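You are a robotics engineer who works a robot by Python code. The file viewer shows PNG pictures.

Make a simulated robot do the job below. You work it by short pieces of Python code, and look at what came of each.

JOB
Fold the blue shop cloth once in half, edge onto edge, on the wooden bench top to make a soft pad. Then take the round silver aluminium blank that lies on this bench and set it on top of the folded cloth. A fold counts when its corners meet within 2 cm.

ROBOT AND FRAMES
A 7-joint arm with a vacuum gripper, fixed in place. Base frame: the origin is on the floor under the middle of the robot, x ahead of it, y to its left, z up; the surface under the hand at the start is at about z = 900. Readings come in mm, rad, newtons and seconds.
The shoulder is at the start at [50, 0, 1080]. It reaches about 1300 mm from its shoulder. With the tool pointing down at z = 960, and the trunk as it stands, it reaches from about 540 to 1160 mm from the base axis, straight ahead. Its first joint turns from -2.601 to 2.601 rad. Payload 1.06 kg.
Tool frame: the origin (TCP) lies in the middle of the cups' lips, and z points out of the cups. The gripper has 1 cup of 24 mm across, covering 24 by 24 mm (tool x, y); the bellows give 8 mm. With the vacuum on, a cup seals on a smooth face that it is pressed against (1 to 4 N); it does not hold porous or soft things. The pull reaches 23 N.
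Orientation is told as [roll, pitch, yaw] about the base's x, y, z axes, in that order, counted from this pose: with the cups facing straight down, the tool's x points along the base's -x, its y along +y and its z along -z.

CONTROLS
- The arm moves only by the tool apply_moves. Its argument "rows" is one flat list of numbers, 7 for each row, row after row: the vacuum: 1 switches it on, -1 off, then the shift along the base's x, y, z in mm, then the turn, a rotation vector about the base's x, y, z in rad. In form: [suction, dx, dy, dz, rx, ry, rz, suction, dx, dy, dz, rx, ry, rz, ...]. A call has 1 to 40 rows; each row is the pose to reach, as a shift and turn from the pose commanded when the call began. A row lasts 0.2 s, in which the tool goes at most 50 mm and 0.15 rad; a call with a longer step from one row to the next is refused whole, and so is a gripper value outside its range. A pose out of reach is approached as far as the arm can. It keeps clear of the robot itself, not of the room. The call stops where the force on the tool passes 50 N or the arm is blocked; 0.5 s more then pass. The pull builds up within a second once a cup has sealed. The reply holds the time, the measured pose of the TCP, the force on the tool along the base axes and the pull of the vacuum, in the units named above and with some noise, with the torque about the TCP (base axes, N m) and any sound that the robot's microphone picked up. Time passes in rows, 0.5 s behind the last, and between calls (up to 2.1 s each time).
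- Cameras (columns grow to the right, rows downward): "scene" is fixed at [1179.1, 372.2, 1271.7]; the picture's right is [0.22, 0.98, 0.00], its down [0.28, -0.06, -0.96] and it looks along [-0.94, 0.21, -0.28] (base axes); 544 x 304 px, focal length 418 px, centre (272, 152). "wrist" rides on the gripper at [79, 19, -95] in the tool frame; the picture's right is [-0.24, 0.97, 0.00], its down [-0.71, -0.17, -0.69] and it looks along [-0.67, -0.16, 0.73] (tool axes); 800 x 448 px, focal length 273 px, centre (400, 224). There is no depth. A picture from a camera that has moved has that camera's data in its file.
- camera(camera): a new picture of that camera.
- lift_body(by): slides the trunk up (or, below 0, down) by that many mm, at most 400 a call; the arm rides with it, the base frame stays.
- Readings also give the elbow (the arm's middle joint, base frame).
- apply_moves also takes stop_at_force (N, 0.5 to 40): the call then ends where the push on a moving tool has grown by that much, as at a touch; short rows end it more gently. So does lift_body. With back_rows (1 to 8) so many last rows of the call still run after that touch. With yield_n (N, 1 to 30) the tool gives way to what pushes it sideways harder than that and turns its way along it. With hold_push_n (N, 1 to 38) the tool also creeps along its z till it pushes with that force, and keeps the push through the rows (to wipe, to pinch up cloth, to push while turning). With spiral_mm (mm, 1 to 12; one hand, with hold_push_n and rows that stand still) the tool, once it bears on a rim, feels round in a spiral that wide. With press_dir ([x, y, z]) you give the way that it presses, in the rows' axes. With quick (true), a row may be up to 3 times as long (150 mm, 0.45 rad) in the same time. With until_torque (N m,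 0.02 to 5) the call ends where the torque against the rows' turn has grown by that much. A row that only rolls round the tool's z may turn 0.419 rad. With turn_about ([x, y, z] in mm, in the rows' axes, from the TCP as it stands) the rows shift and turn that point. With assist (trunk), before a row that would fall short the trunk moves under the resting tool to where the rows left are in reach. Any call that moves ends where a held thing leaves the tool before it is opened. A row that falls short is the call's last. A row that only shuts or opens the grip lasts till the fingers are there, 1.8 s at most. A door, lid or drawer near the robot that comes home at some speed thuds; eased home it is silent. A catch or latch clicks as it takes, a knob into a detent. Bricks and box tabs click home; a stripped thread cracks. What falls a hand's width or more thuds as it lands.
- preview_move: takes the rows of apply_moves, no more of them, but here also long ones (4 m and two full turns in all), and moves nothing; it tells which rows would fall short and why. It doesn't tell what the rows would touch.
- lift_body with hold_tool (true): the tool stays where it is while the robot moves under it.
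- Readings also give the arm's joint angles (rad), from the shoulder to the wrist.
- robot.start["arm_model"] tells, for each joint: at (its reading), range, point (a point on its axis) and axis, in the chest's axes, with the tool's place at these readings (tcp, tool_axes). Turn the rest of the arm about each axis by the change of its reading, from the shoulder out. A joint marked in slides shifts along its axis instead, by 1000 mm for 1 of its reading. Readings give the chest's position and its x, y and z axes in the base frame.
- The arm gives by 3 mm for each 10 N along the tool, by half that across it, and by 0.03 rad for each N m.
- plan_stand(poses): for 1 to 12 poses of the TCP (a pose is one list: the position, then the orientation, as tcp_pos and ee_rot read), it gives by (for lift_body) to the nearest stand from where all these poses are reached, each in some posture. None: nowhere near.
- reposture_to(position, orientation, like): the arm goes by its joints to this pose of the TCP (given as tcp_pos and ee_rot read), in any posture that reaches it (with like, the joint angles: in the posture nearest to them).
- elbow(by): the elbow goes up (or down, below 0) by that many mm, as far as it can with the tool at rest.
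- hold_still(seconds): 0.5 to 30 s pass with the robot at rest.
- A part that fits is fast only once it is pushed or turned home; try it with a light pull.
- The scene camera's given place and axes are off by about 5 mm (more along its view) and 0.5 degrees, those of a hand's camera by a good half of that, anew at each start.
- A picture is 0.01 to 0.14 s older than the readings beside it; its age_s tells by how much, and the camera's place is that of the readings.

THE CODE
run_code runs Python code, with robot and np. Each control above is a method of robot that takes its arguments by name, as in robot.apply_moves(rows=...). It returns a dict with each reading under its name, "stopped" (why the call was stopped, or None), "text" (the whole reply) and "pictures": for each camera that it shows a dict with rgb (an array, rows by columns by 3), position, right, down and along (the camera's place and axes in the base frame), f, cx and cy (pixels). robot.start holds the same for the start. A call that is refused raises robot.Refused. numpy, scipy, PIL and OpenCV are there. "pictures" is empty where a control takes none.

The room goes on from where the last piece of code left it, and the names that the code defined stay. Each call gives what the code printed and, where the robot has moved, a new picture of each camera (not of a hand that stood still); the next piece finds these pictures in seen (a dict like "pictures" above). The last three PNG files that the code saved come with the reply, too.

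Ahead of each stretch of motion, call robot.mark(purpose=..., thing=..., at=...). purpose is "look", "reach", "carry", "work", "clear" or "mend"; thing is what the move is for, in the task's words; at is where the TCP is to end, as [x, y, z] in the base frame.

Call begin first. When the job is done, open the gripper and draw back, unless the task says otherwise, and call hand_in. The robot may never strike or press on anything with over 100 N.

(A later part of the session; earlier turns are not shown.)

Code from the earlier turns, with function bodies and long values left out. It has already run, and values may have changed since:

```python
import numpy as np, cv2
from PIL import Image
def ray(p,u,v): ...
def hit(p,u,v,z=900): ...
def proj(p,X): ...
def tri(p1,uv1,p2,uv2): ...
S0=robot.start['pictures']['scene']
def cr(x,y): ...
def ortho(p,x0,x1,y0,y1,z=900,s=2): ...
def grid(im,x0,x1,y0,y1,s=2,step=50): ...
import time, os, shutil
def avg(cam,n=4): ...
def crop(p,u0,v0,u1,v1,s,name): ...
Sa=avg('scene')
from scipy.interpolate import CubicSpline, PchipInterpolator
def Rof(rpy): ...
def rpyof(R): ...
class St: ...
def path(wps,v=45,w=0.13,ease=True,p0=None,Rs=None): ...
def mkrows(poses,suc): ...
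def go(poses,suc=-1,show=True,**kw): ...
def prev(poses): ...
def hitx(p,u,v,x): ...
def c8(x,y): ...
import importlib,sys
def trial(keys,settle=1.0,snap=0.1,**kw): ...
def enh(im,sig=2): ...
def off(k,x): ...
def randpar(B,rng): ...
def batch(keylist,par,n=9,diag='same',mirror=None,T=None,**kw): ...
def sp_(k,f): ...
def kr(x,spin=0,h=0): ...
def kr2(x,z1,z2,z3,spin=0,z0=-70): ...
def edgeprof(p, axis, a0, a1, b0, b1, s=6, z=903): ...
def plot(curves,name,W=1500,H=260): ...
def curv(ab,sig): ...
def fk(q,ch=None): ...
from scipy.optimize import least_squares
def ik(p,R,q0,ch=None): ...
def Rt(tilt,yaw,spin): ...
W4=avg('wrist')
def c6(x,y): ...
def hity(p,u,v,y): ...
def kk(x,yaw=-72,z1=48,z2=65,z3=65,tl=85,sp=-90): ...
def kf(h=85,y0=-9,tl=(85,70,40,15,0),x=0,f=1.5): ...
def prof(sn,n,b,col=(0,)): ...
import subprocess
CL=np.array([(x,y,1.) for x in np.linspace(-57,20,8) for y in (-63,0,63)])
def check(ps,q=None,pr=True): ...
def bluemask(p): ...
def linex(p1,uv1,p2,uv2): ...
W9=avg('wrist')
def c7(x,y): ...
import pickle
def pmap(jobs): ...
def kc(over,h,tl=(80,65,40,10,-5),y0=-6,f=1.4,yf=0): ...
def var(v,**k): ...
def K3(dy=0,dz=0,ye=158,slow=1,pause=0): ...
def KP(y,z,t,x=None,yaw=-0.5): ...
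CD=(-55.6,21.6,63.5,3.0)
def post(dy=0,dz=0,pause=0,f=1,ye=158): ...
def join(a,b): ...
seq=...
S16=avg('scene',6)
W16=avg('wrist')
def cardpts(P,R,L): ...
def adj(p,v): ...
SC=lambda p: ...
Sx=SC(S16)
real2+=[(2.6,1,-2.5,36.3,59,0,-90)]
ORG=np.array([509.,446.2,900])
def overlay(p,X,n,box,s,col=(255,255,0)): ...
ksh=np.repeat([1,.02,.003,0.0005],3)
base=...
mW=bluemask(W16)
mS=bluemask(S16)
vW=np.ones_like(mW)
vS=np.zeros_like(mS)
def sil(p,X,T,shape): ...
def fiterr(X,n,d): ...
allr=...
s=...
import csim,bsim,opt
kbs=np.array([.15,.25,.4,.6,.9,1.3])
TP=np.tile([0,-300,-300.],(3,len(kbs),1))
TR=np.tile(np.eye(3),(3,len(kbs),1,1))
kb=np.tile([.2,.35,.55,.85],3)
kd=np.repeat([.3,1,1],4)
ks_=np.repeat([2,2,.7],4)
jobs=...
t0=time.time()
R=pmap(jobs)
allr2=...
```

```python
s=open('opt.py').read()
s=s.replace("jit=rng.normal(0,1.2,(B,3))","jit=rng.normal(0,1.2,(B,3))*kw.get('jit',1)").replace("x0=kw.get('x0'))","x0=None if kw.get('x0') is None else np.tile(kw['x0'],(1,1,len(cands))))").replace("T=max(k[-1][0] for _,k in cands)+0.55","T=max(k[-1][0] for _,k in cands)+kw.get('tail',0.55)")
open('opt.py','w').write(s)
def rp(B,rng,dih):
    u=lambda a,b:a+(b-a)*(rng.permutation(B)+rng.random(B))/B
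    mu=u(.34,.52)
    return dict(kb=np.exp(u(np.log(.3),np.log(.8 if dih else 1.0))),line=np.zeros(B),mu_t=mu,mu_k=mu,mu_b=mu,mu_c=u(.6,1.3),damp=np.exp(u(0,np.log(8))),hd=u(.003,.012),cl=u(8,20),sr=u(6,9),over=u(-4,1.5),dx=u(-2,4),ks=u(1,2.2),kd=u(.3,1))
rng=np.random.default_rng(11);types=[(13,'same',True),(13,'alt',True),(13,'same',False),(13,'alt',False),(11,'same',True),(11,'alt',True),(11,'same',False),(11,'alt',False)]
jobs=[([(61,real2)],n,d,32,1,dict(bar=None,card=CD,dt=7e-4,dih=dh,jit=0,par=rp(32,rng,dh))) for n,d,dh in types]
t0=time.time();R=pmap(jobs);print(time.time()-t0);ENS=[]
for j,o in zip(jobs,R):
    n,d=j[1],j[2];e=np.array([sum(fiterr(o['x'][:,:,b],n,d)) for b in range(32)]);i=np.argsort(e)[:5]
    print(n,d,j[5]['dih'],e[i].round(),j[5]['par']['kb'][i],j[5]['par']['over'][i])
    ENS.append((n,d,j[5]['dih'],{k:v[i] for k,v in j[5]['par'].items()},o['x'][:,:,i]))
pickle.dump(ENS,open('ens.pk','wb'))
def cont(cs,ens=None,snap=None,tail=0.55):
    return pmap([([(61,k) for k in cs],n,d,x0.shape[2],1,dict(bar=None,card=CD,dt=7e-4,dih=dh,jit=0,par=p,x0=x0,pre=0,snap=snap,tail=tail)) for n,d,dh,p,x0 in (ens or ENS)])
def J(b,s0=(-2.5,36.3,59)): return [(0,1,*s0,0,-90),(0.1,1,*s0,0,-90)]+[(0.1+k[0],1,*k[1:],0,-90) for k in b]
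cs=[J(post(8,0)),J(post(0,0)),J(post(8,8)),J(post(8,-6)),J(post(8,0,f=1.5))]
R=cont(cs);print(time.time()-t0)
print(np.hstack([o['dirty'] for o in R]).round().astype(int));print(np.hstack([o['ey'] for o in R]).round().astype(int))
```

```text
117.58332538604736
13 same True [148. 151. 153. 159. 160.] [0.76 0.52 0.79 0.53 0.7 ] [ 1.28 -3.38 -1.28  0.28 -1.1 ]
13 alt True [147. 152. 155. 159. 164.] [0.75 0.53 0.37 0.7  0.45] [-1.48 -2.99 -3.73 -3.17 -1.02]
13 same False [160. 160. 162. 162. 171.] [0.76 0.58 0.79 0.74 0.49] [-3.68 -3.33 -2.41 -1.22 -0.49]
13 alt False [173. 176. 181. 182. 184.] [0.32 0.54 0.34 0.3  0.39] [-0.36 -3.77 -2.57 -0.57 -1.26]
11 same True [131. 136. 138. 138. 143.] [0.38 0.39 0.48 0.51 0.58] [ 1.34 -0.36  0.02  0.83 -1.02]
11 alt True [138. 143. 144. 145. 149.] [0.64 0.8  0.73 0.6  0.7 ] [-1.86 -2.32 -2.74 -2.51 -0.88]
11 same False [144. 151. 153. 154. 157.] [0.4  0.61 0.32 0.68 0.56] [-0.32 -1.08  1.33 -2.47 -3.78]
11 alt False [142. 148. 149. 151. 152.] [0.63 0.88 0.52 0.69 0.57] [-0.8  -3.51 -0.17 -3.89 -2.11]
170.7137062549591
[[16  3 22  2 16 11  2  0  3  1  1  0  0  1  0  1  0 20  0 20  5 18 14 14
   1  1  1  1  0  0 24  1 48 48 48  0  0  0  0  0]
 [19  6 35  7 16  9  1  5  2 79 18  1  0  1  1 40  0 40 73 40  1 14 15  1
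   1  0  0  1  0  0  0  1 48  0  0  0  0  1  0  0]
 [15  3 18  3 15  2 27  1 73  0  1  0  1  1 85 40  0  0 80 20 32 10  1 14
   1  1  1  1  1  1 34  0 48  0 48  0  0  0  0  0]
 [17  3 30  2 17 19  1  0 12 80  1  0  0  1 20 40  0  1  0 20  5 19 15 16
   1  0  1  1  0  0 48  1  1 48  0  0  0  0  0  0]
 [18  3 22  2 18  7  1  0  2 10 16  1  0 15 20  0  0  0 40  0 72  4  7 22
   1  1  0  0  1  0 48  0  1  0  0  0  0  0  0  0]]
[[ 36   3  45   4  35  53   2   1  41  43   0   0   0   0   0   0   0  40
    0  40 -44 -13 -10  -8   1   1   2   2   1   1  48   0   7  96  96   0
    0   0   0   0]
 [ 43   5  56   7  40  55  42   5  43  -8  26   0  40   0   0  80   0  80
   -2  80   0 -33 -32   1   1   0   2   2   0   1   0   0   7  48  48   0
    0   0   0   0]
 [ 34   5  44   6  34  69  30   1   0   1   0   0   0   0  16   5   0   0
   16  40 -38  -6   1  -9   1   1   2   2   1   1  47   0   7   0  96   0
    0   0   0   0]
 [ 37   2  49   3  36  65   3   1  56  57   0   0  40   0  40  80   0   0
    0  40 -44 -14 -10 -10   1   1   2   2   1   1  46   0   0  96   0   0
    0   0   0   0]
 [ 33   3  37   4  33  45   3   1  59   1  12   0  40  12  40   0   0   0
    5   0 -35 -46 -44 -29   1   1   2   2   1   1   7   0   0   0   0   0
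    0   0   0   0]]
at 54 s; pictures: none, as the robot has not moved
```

```python
def postP(p1=0,p2=0,dy=8,dz=0,ye=158,f=1):
    K=[(0.55,42+dy,67+dz,43)]
    if p1:K+=[(K[-1][0]+p1,42+dy,67+dz,43)]
    K+=[(K[-1][0]+.55/f,73+dy,47+dz*.7,20)]
    if p2:K+=[(K[-1][0]+p2,73+dy,47+dz*.7,20)]
    t=K[-1][0];return K+[(t+.5/f,94+dy,33,-1),(t+.9/f,ye,40,-10),(t+1.2/f,ye,75,-10)]
cs=[J(postP()),J(postP(.5)),J(postP(.5,.5)),J(postP(0,.5)),J(postP(0,0,12,3,150))]
R=cont(cs,snap=0.15)
print(np.hstack([o['dirty'] for o in R]).round().astype(int));print(np.hstack([o['ey'] for o in R]).round().astype(int))
sys.path.insert(0,'.');import csim,bsim,opt
Image.fromarray(np.vstack([np.hstack([prof(R[k]['sn'],ENS[k][0],b) for b in (0,1,2)]) for k in (0,4,6)])).save('f8.png')
```

```text
[[15  3 24  2 15  4  2  0  5 80  1  0  1  1  0  1  0 20  0 20 17 10  7  3
   1  0  1  1  0  0 24  1 49  0 48  0  0  1  0  0]
 [26  3 33  2 18 12 69  0 77 82  1  1  1  1  1  1  0 20 69 40 17 10  8  2
   1  1  1  1  0  0 24  1 49  0  0  0  0  1  0  0]
 [26  3 33  1 17 12 72 40 70 82  1  1  0  1  0 40  0  0  0  0 12 11 12 20
   1  1  1  1  0  0 48  0  1  0 48  0  0  1  0  0]
 [15  2 22  1 15  3  2 40 14 80  1  1  0  1  0  1  0  0  0 40 12 11 12 20
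   1  0  1  1  0  0 48  0 48 48 48  0  0  1 48  0]
 [14  2 18  1 16  6 23  0  7  0  1  0  0  1 40  1  0 71 80 20 13  1  0  1
   1  1  1  1  1  0 24  1  0 48 48  0  0  1  1  0]]
[[ 37   3  49   5  37  62   3   1  32  59   0   0   0   0   0   0   0  40
    0  40 -32  -5  -3   2   1   2   2   2   1   1  48   0   7   0  96   0
    0   0   0   0]
 [ 76   3  74   4  33  90  -5   1  -6  73   0   0   0   0   0   0   0  40
    5  80 -32  -5  -4   2   1   1   2   2   1   1  48   0   7  48   0   0
    0   0   0   0]
 [ 76   5  74   6  33  90   0  79  -5  73   0   0   0   0   0  80   0   0
    0   0 -37  -6  -8 -14   1   1   2   2   1   1  96   0   0  48  96   0
    0   0   0   0]
 [ 35   5  46   6  35  58   3  79  27  57   0   0   0   0   0   0   0   0
    0  80 -37  -6  -8 -14   1   1   2   2   1   1  96   0   7  96  96   0
    0   0  96   0]
 [ 35   4  45   5  33  72  24   1  51   2   0   0   0   0  80   0   0   3
   15  40 -35   0   1   1   1   2   2   2   1   1  48   0   0  96  96   0
    0   0   0   0]]
at 54 s; pictures: f8.png
```

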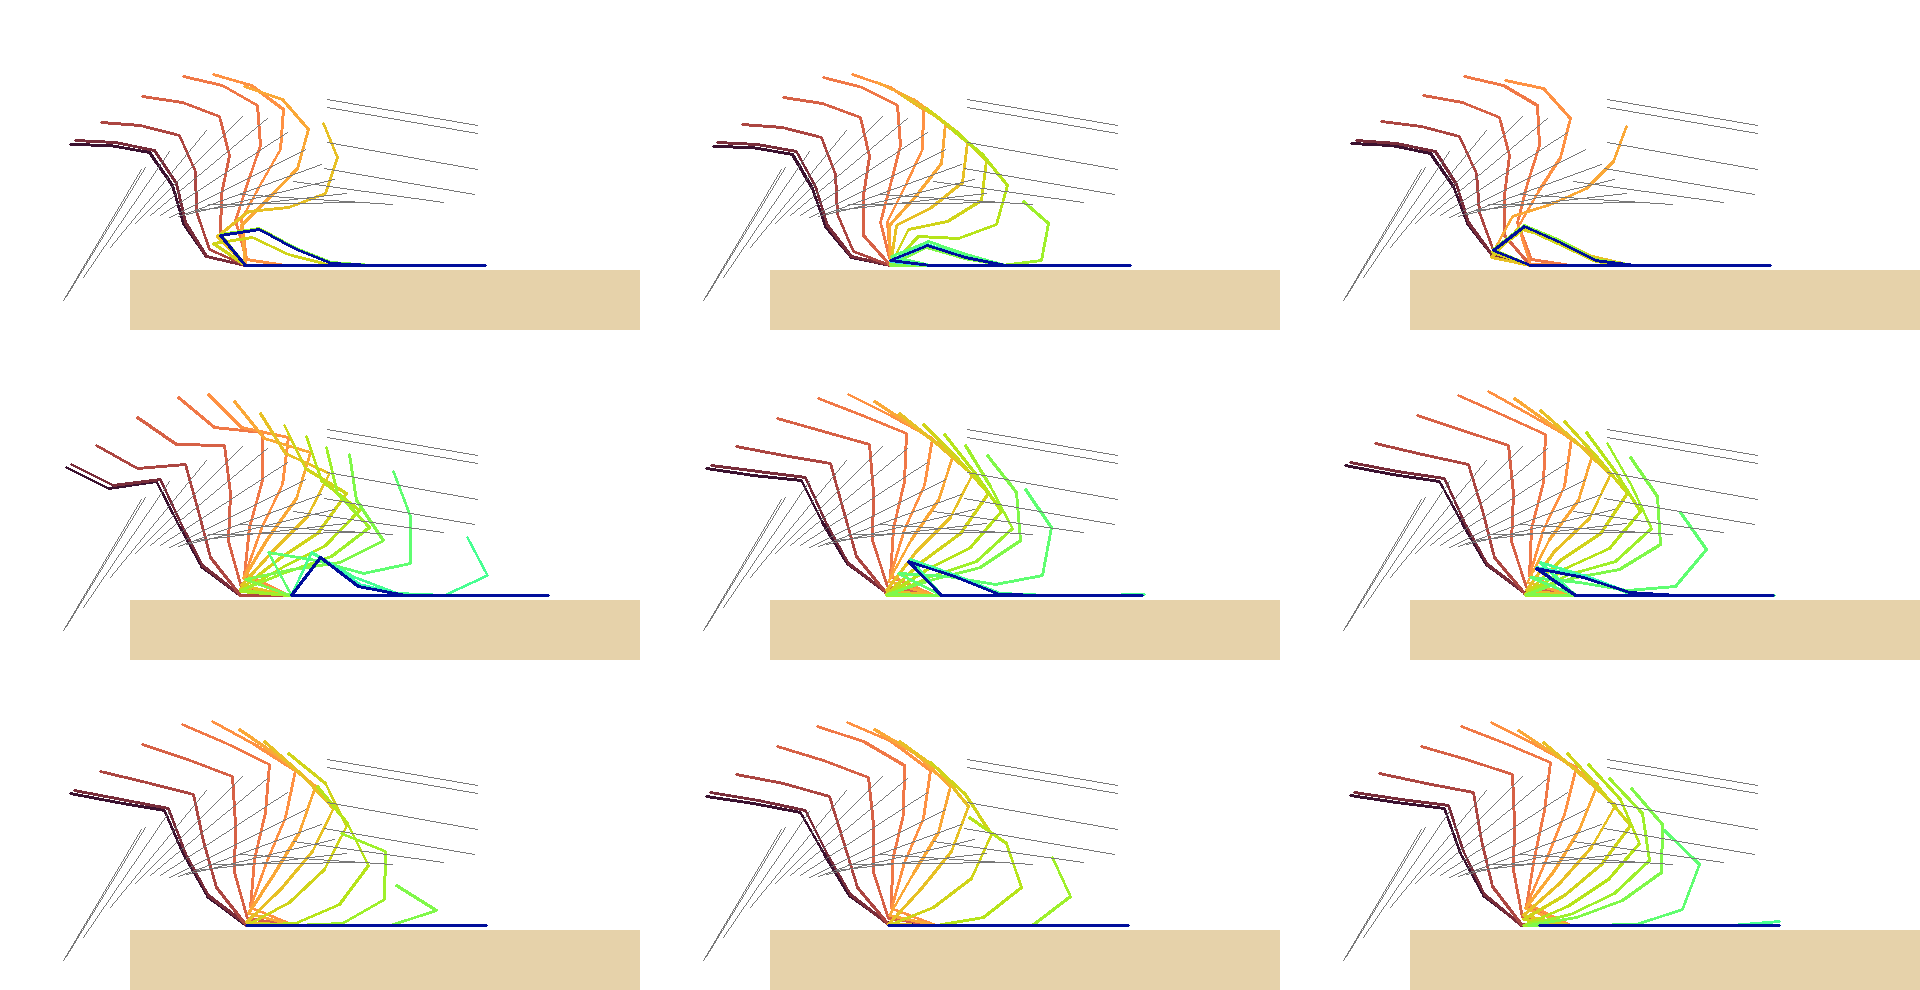

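```python
rng=np.random.default_rng(12);types=[(13,'same',True),(11,'same',True),(11,'alt',True),(11,'same',False)]
jobs=[]
for n,d,dh in types:
    p=rp(32,rng,dh);p['sr']=rng.uniform(-2,4,32);jobs.append(([(61,real2)],n,d,32,1,dict(bar=None,card=CD,dt=7e-4,dih=dh,jit=0,par=p)))
R=pmap(jobs);ENS2=[]
for j,o in zip(jobs,R):
    n,d=j[1],j[2];e=np.array([sum(fiterr(o['x'][:,:,b],n,d)) for b in range(32)]);i=np.argsort(e)[:4]
    print(n,d,j[5]['dih'],e[i].round(),j[5]['par']['kb'][i],j[5]['par']['sr'][i],j[5]['par']['cl'][i])
    ENS2.append((n,d,j[5]['dih'],{k:v[i] for k,v in j[5]['par'].items()},o['x'][:,:,i]))
def merge(a,b,k): return (a[0],a[1],a[2],{q:np.r_[a[3][q][:k],b[3][q]] for q in a[3]},np.concatenate([a[4][:,:,:k],b[4]],2))
ENS3=[merge(ENS[0],ENS2[0],3),merge(ENS[4],ENS2[1],3),merge(ENS[5],ENS2[2],3),merge(ENS[6],ENS2[3],3),ENS[1],ENS[2]]
pickle.dump(ENS3,open('ens.pk','wb'))
cs=[J(post(8,0)),J(post(8,0,f=1.5)),J(post(12,4,f=1.3)),J(postP(0,0,12,3,150))]
R=cont(cs,ENS3)
print(np.hstack([o['dirty'] for o in R]).round().astype(int));print(np.hstack([o['ey'] for o in R]).round().astype(int))
```

```text
13 same True [142. 144. 145. 148.] [0.77 0.46 0.32 0.4 ] [ 1.15 -1.85  2.15  0.31] [11.53  8.59 13.74 18.34]
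11 same True [131. 145. 147. 147.] [0.48 0.4  0.5  0.62] [ 2.65  2.45 -0.54 -0.9 ] [11.41 13.16 15.09 18.78]
11 alt True [136. 147. 153. 154.] [0.61 0.68 0.65 0.77] [-0.05  3.16  1.86  3.02] [ 8.35 12.02 16.19  8.79]
11 same False [150. 153. 161. 162.] [0.42 0.5  0.37 0.53] [3.74 1.77 3.95 0.67] [19.5  15.02 18.71 17.83]
[[16  3 22 16  2 82  1  5 18 14 26  1  1 22  1  1  1  1  0  1  0 24  1 48
   0  0 28  0 11  2  0  3  1  1  0  0  1  0]
 [18  3 22 22  7  0  2 72  4  7  1  2  1  1  1  0  0  0  0 21  0 48  0  1
   0  0 48  0  7  1  0  2 10 16  1  0 15 20]
 [17  2 18 19  2  1  1 72 26 20  3  7  1 25  1  1  1  1  0 17  0 48  0  0
   0  0  1  0  3 20  1  2 81  1  1  1  1 88]
 [14  2 18 16  1 81 95 13  1  0  3  1  0  6  1  1  1  1  0  0  0 24  1  0
  18  1 48  0  6 23  0  7  0  1  0  0  1 40]]
[[ 36   3  45  40 -40  -4 -40 -44 -13 -10 -21   0   0 -15   1   2   2   1
    1   1   1  48   0   7   0   0  13   0  53   2   1  41  43   0   0   0
    0   0]
 [ 33   3  37  32 -44   0 -40 -35 -46 -44 -48 -47   0 -48   1   2   2   1
    1 -27   2   7   0   0   0   0   7   0  45   3   1  59   1  12   0  40
   12  40]
 [ 31   3  35  32 -39   0 -40 -35 -23 -16 -47 -44   1 -29   1   2   2   1
    1 -19   1  46   0   0 -48   0   0   0  54  20   2  63  -6   0   0   0
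    0  22]
 [ 35   4  45  37 -38  24  46 -35   0   1   1  -1   1  -1   2   2   2   1
    1   1   1  48   0   0 -15   0  96   0  72  24   1  51   2   0   0   0
    0  80]]
at 54 s; pictures: none, as the robot has not moved
```

```python
src=r'''
import opt,bsim,numpy as np,pickle,sys,time
from multiprocessing import Pool
CD=(-55.6,21.6,63.5,3.0);S0=(-2.5,36.3,59)
def keys(v):
    v=np.array(v).reshape(4,4);t=0.06;K=[(0,1,*S0,0,-90),(t,1,*S0,0,-90)]
    for d,y,z,a in v:t+=max(d,0.15);K.append((t,1,y,z,a,0,-90))
    return K+[(t+.3,1,y+3,z+30,a,0,-90)]
def ok(k):
    P,R=bsim.traj(k,k[-1][0]);L=np.array([(x,0,1.) for x in np.linspace(-56,22,12)]);X=P[:,None]+np.einsum('tab,kb->tka',R,L)
    w=np.linalg.norm(np.diff(R,axis=0),axis=(1,2)).max()/1.414/0.02;s=np.linalg.norm(np.diff(P,axis=0),axis=1).max()/0.02
    return min(np.maximum(-X[...,1],X[...,2]-12).min(),opt.clear(P,R).min())>4 and w<1.6 and s<300 and min(q[4] for q in k)>-22
if __name__=='__main__':
    ENS=pickle.load(open('ens.pk','rb'))
    try:S=pickle.load(open('cem3.pk','rb'))
    except Exception:S=dict(m=np.array([.42,52,68,43,.45,83,48,20,.45,103,33,-1,.4,155,40,-10]),s=np.array([.08,8,7,8,.08,8,7,8,.1,9,6,8,.1,14,8,6]),g=0)
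    t0=time.time()
    with Pool(2) as pool:
        while time.time()-t0<float(sys.argv[1]):
            rng=np.random.default_rng(S['g']);V=[S['m']]
            while len(V)<14:
                v=S['m']+S['s']*rng.normal(size=16)
                if ok(keys(v)):V.append(v)
            c=[(61,keys(v)) for v in V]
            jobs=[(c,n,d,x0.shape[2],1,dict(bar=None,card=CD,dt=7e-4,dih=dh,jit=0,par=p,x0=x0,pre=0,tail=.4)) for n,d,dh,p,x0 in ENS]
            R=pool.map(opt.evalset,jobs,1);di=np.hstack([o['dirty'] for o in R]);ey=np.hstack([o['ey'] for o in R]);co=np.hstack([o['cor'] for o in R])
            cost=(np.clip((di-15)/35,0,1)+0.15*(co>18)+0.3*np.minimum(np.where(ey>0,ey,-1.5*ey)/80,1)).mean(1);V=np.array(V)
            o=np.argsort(cost)[:5];w=np.log(5.5)-np.log(np.arange(1,6));w/=w.sum()
            print(S['g'],'%.3f %.3f'%(cost[0],cost.min()),(di[0]<28).sum(),(co[0]<18).sum(),V[o[0]].round(2).tolist(),flush=True)
            S['s']=np.sqrt(0.8*S['s']**2+0.2*(w@(V[o]-S['m'])**2));S['m']=S['m']+0.8*(w@V[o]-S['m']);S['g']+=1
            pickle.dump(S,open('cem3.pk','wb'))
    print(S['m'].round(2).tolist())
'''
open('cem3.py','w').write(src)
o=subprocess.run([sys.executable,'cem3.py','220'],capture_output=True,text=True);print(o.stdout,o.stderr[-1500:])
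```

```text
0 0.201 0.155 35 24 [0.43, 55.85, 69.07, 37.91, 0.44, 85.36, 46.12, 17.02, 0.58, 94.48, 30.9, -17.25, 0.45, 166.6, 44.39, -4.49]
1 0.146 0.146 36 28 [0.43, 52.83, 67.42, 40.46, 0.46, 84.08, 47.74, 17.03, 0.52, 100.4, 33.41, -6.8, 0.44, 158.78, 42.29, -7.84]
[0.42, 52.99, 68.0, 39.75, 0.45, 85.01, 46.71, 14.89, 0.52, 95.91, 34.22, -6.01, 0.46, 158.34, 43.53, -8.87]
at 54 s; pictures: none, as the robot has not moved
```

```python
o=subprocess.run([sys.executable,'cem3.py','220'],capture_output=True,text=True);print(o.stdout,o.stderr[-1500:])
```

```text
2 0.151 0.151 36 27 [0.42, 52.99, 68.0, 39.75, 0.45, 85.01, 46.71, 14.89, 0.52, 95.91, 34.22, -6.01, 0.46, 158.34, 43.53, -8.87]
3 0.204 0.167 34 27 [0.38, 40.35, 65.57, 45.82, 0.38, 93.29, 55.86, 17.92, 0.45, 85.46, 34.55, 2.24, 0.5, 162.06, 39.1, -7.57]
[0.4, 45.27, 65.35, 41.9, 0.44, 88.13, 52.22, 17.66, 0.52, 92.13, 32.21, -2.79, 0.48, 154.33, 37.92, -8.42]
at 54 s; pictures: none, as the robot has not moved
```

```python
o=subprocess.run([sys.executable,'cem3.py','220'],capture_output=True,text=True);print(o.stdout,o.stderr[-1500:])
```

```text
4 0.212 0.152 34 27 [0.52, 41.81, 63.79, 44.56, 0.37, 85.85, 52.3, 22.35, 0.41, 103.81, 30.54, -1.63, 0.55, 161.26, 44.43, -7.69]
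5 0.144 0.144 36 28 [0.43, 42.84, 66.01, 44.2, 0.4, 89.27, 52.23, 22.18, 0.49, 97.19, 32.8, -1.35, 0.53, 162.91, 40.66, -8.24]
[0.41, 41.08, 66.24, 44.8, 0.4, 88.86, 52.61, 22.14, 0.5, 97.16, 31.58, -2.29, 0.56, 161.86, 41.72, -10.19]
at 54 s; pictures: none, as the robot has not moved
```

```python
Kt=np.array([(0,-2,37,59),(0.45,46,67,43),(0.87,87,50,19),(1.38,98,33,-3),(1.9,160,42,-8),(2.0,161,43,-8)],float)
f=PchipInterpolator(Kt[:,0],Kt[:,1:]);q=f(np.arange(0.2,2.01,0.2));print(q.round(1))
ps=[KP(*k) for k in q]
for p,R in ps: print(((p+CL@R.T)[:,2].min()-900).round(),end=' ')
robot.mark(purpose='work',thing='blue shop cloth',at=list(ps[-1][0]))
r=go(ps,suc=1,quick=True)
S17=avg('scene',6);W17=avg('wrist')
crop(S17,190,150,390,304,7,'a.png')
```

```text
[[ 19.9  57.   53. ]
 [ 40.9  66.6  45.2]
 [ 63.   63.3  35. ]
 [ 83.2  53.   22.8]
 [ 90.5  44.6  12.3]
 [ 93.6  36.4   2.4]
 [ 98.9  33.   -3.3]
 [123.7  35.8  -6.1]
 [153.6  40.3  -7.8]
 [161.   43.   -8. ]]
11.0 25.0 30.0 30.0 32.0 33.0 31.0 33.0 37.0 39.0 time_s: 56.6
tcp_pos: [508.8, 608.2, 941.1]
ee_rot: [0.003, -0.142, -1.579]
wrist_force: [0.6, -0.1, 0.0]
ft_torque: [0.02, -0.02, 0.0]
pull: 10.9
joint angles: [-0.944, 1.639, 0.152, 0.152, -0.082, -1.751, 2.512]
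elbow: [450.7, 554.2, 1130.4]
joints allow a turn about the tool's z of: [0.349, -5.411]
trunk travel left (down, up): [-575.0, 135.0]
chest position: [-0.9, 0.2, 1080.2]
chest axes: [[1.0, 0.0, 0.0001], [0.0, 1.0, -0.0001], [-0.0001, 0.0001, 1.0]]
at 57 s; pictures: scene, wrist, a.png
```

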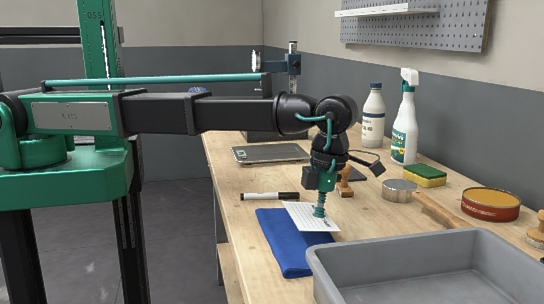

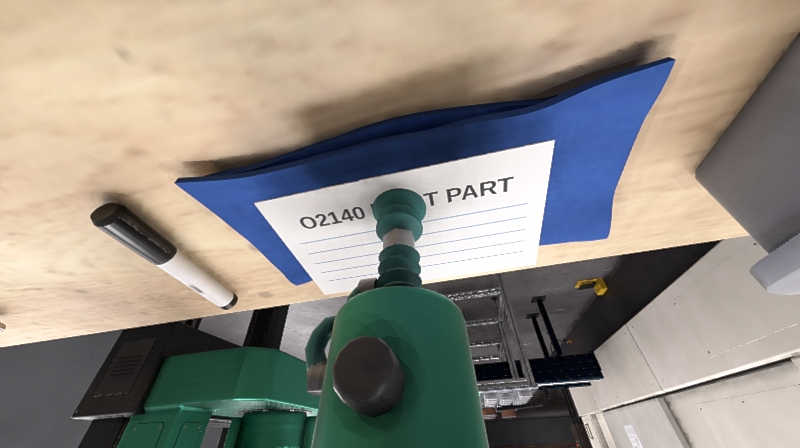

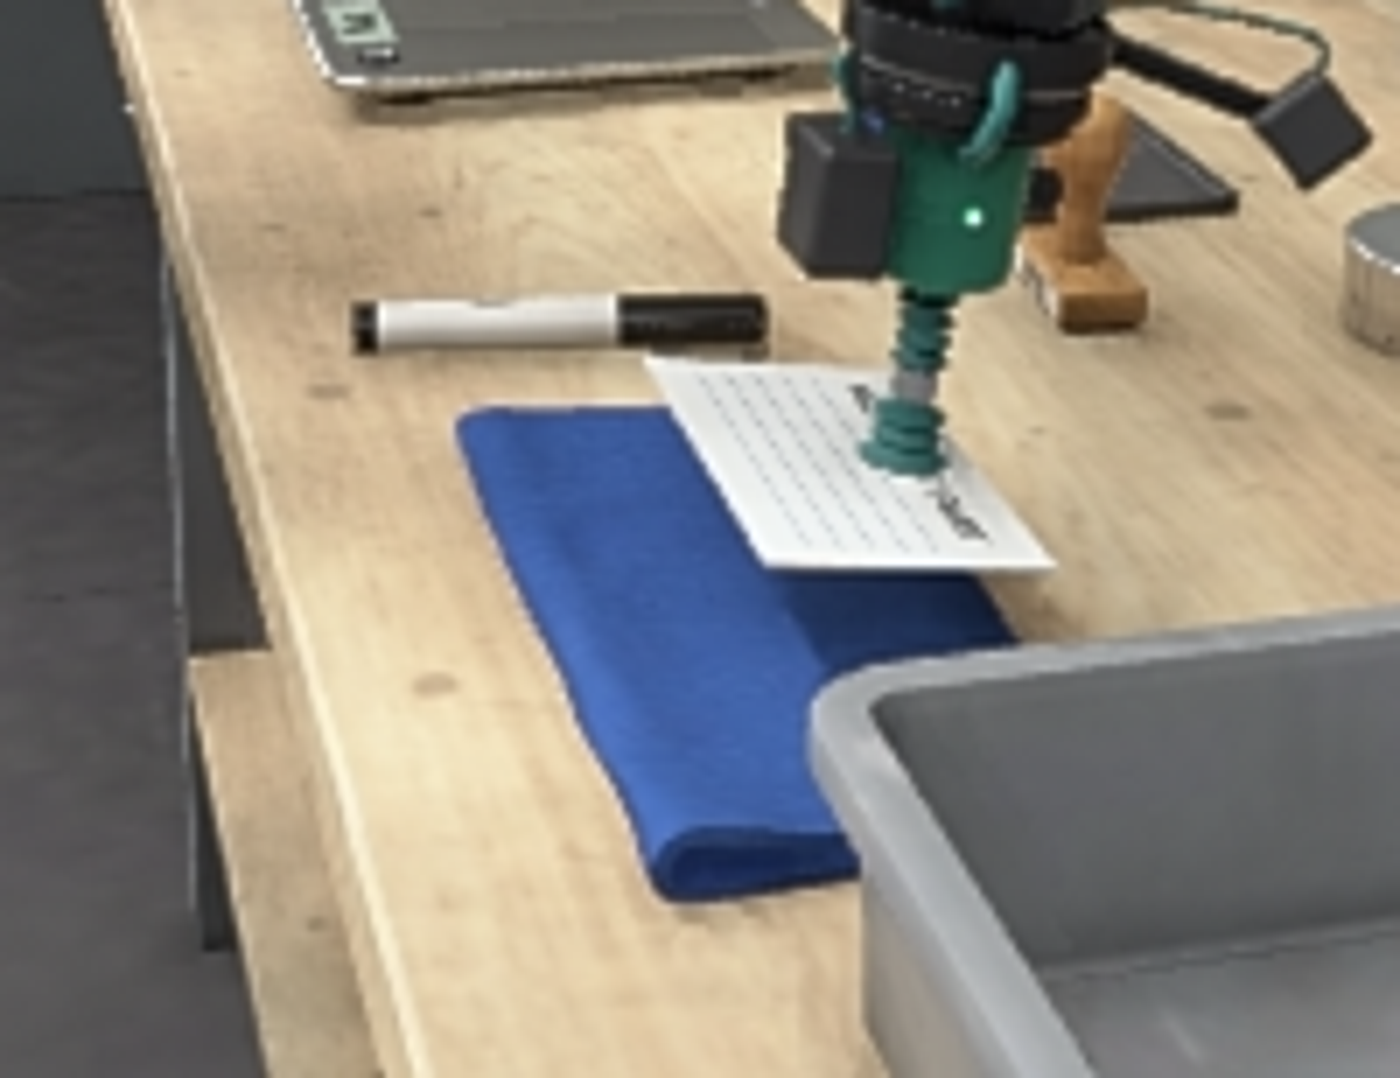

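```python
crop(W17,150,130,330,230,8,'a.png');crop(W17,520,20,710,150,8,'b.png')
Image.fromarray(grid(ortho(W17,360,680,470,680,z=908,s=4),360,680,470,680,s=4,step=20)).save('c.png')
for z in (905,910,914): print(z,hit(W17,176,182,z),hit(W17,674,60,z))
print('lower edge',[hit(W17,*uv,903) for uv in ((300,150),(400,117),(470,105))])
```

```text
905 [386.69 627.35 905.  ] [631.67 627.74 905.  ]
910 [392.72 630.36 910.  ] [627.37 630.73 910.  ]
914 [397.55 632.77 914.  ] [623.94 633.13 914.  ]
lower edge [array([462.6 , 627.17, 903.  ]), array([517.15, 631.49, 903.  ]), array([549.74, 628.86, 903.  ])]
at 57 s; pictures: a.png, b.png, c.png
```

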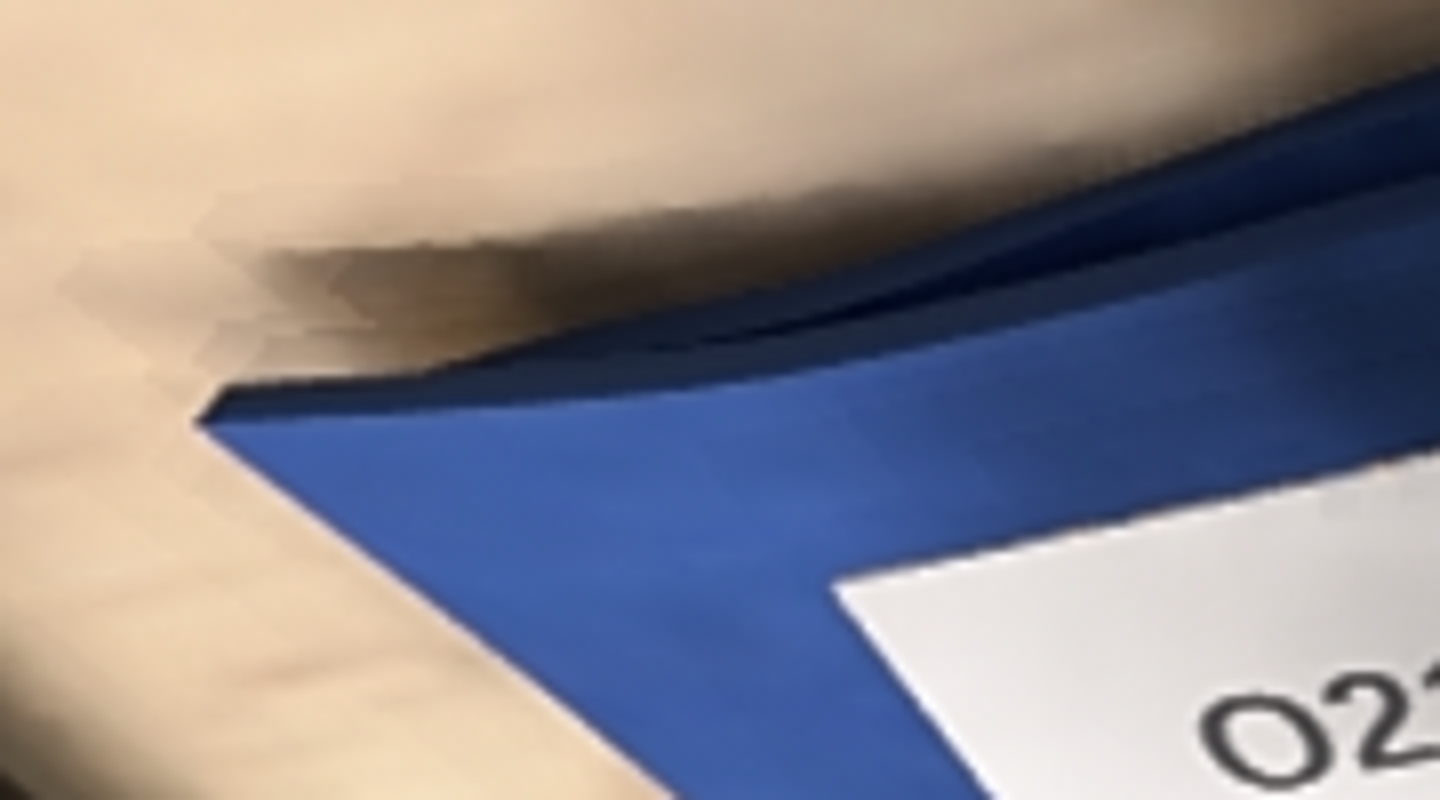

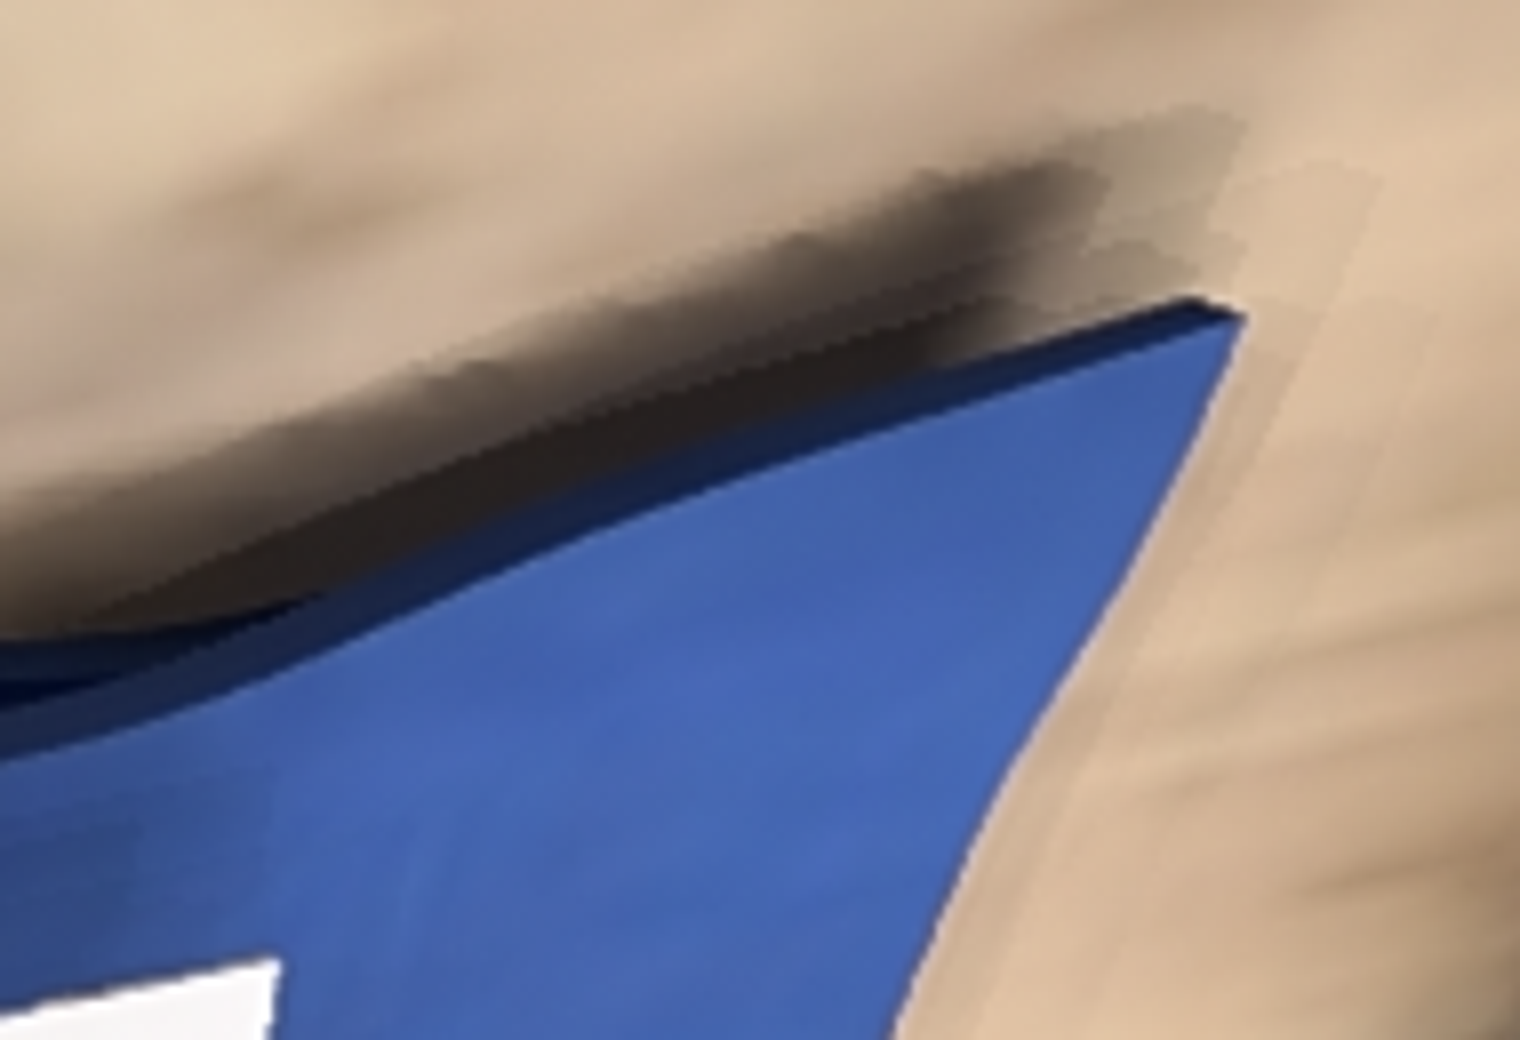

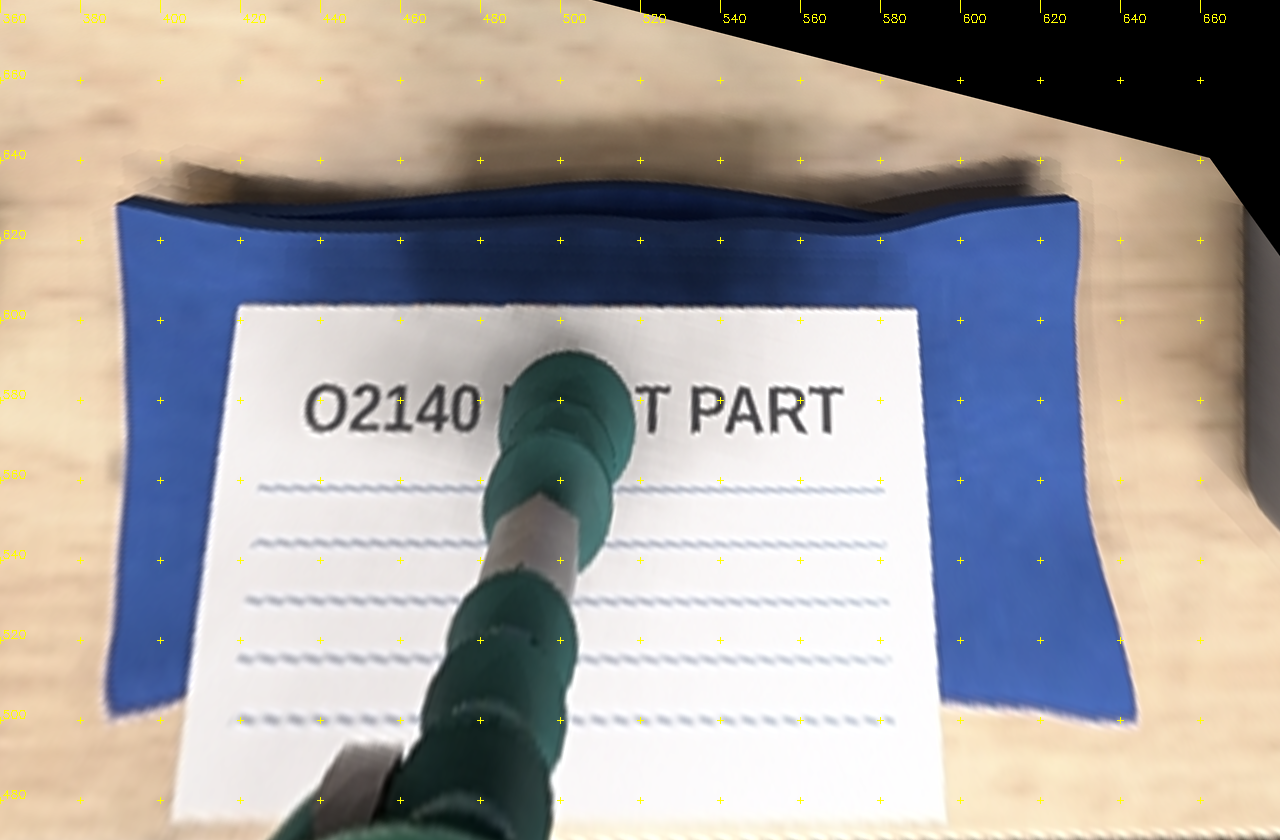

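```python
Rc=Rt(0,0,-86.6);cp=np.array([207.6,564.8,901.8])
robot.mark(purpose='carry',thing='card (folding board for the blue shop cloth)',at=list(cp))
ps=path([((440,595,958),Rt(-4,0,-89)),((265,569,950),Rc),((210,565,925),Rc),((207.6,564.8,907),Rc)],v=45)+[(cp+[0,0,2],Rc),(cp,Rc)]
check(ps,pr=False);prev(ps)
r=go(ps,suc=1)
```

```text
every row is in reach
time_s: 59.0
tcp_pos: [206.8, 565.6, 902.9]
ee_rot: [0.003, 0.005, -1.51]
wrist_force: [0.8, 1.8, 5.8]
ft_torque: [-0.02, 0.04, 0.0]
pull: 11.3
joint angles: [-1.3, 1.595, 0.054, 0.054, -0.002, -1.592, 2.812]
elbow: [179.6, 466.8, 1090.1]
joints allow a turn about the tool's z of: [0.175, -5.76]
trunk travel left (down, up): [-575.0, 135.0]
chest position: [-0.9, -0.1, 1080.4]
chest axes: [[1.0, 0.0, 0.0001], [0.0, 1.0, 0.0002], [-0.0001, -0.0002, 1.0]]
at 59 s; pictures: scene, wrist
```

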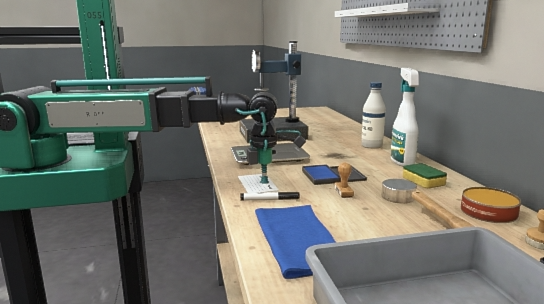

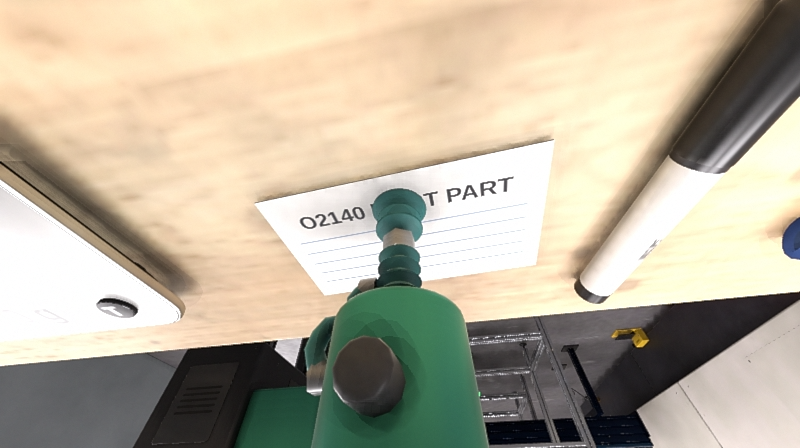

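```python
print(tri(SC(S0),cr(897,171),W4,(598.5,396.5)),tri(SC(S0),cr(897,171),W9,(297.5,33)),tri(W4,(598.5,396.5),W9,(297.5,33)))
print('stamp top',tri(SC(S0),cr(623,63),W9,(227,46)))
robot.mark(purpose='clear',thing='card (folding board for the blue shop cloth)',at=[207.6,564.8,915])
r=go([(cp+[0,0,1],Rc),(cp+[0,0,1.5],Rc),(cp+[0,0,13],Rc)],suc=-1,show=False);print(r['pull'],r['wrist_force'])
Rb=Rt(0,0,-86.6)
ps=path([((225,610,990),Rb),((295,740,1035),Rb),((355,828,1020),Rb),((366,846,985),Rb)],v=48)
prev(ps)
robot.mark(purpose='reach',thing='round silver aluminium blank',at=[366,846,985])
r=go(ps,suc=-1)
W18=avg('wrist');S18=avg('scene')
```

```text
(array([369.01, 852.73, 928.78]), np.float64(4.105609890201495)) (array([369.06, 852.87, 927.6 ]), np.float64(1.918537687174423)) (array([371.44, 843.07, 932.28]), np.float64(1.832886895377103))
stamp top (array([325.39, 733.48, 975.15]), np.float64(1.1133274001635505))
0.1 [0.7, -0.3, 0.3]
every row is in reach
time_s: 62.6
tcp_pos: [364.8, 846.2, 983.4]
ee_rot: [0.004, 0.0, -1.511]
wrist_force: [0.1, 0.1, 0.1]
ft_torque: [-0.01, 0.01, -0.04]
pull: 0.1
joint angles: [-1.215, 1.677, 0.215, 0.215, 0.0, -1.677, 2.726]
elbow: [332.0, 752.4, 1168.0]
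joints allow a turn about the tool's z of: [0.175, -5.585]
trunk travel left (down, up): [-575.0, 135.0]
chest position: [-0.9, 0.3, 1080.2]
chest axes: [[1.0, 0.0, 0.0001], [0.0, 1.0, -0.0002], [-0.0001, 0.0002, 1.0]]
at 63 s; pictures: scene, wrist
```

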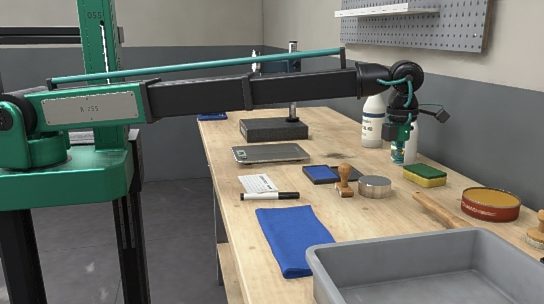

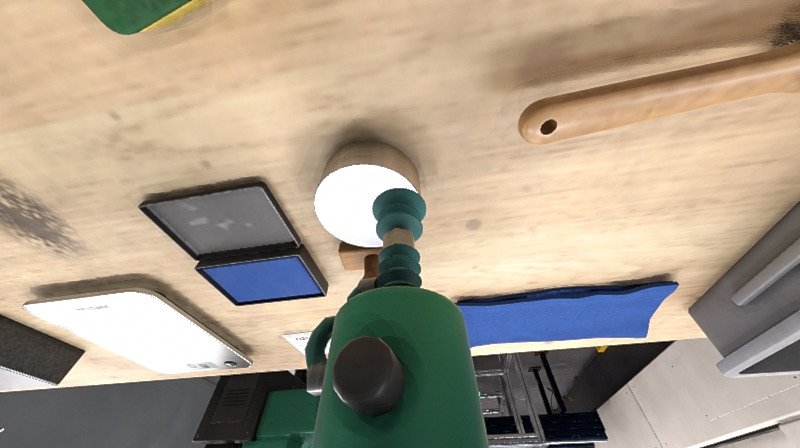

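```python
print(r['text'])
r2=robot.hold_still(seconds=1.0)
W19=avg('wrist');S19=avg('scene')
print('change while at rest',np.abs(W19['rgb'][130:260,300:430].astype(int)-W18['rgb'][130:260,300:430]).mean())
def rim(p,z):
    im=p['rgb'];m=((im.min(2)>238)).astype(np.uint8);m[:150]=0;m[255:]=0;m[:,:305]=0;m[:,430:]=0
    cs,_=cv2.findContours(m,cv2.RETR_EXTERNAL,cv2.CHAIN_APPROX_NONE);c=max(cs,key=len)[:,0]
    c=c[(c[:,0]<368)|(c[:,1]<184)];P=np.array([hit(p,u,v,z)[:2] for u,v in c])
    s=least_squares(lambda a:np.linalg.norm(P-a[:2],axis=1)-a[2],[*P.mean(0),35],loss='soft_l1');return s.x,np.abs(s.fun).mean()
for z in (926,930,934): 
    a,e=rim(W19,z);print(z,a,e,proj(SC(S19),[a[0],a[1],z]))
Image.fromarray(np.vstack([cv2.resize(p['rgb'][135:235,225:544],None,fx=5,fy=5,interpolation=cv2.INTER_CUBIC) for p in (Sa,S19)])).save('a.png')
crop(W19,280,110,480,290,6,'b.png')
```

```text
time_s: 62.6
tcp_pos: [364.8, 846.2, 983.4]
ee_rot: [0.004, 0.0, -1.511]
wrist_force: [0.1, 0.1, 0.1]
ft_torque: [-0.01, 0.01, -0.04]
pull: 0.1
joint angles: [-1.215, 1.677, 0.215, 0.215, 0.0, -1.677, 2.726]
elbow: [332.0, 752.4, 1168.0]
joints allow a turn about the tool's z of: [0.175, -5.585]
trunk travel left (down, up): [-575.0, 135.0]
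chest position: [-0.9, 0.3, 1080.2]
chest axes: [[1.0, 0.0, 0.0001], [0.0, 1.0, -0.0002], [-0.0001, 0.0002, 1.0]]
change while at rest 2.003885601577909
926 [333.51 804.89  37.64] 0.6505637542072392 [[372.86 180.6 ]]
930 [334.71 808.11  36.64] 0.6342449084271751 [[374.43 179.07]]
934 [335.9  811.33  35.64] 0.6179538553260635 [[376.01 177.52]]
at 64 s; pictures: scene, wrist, a.png, b.png
```

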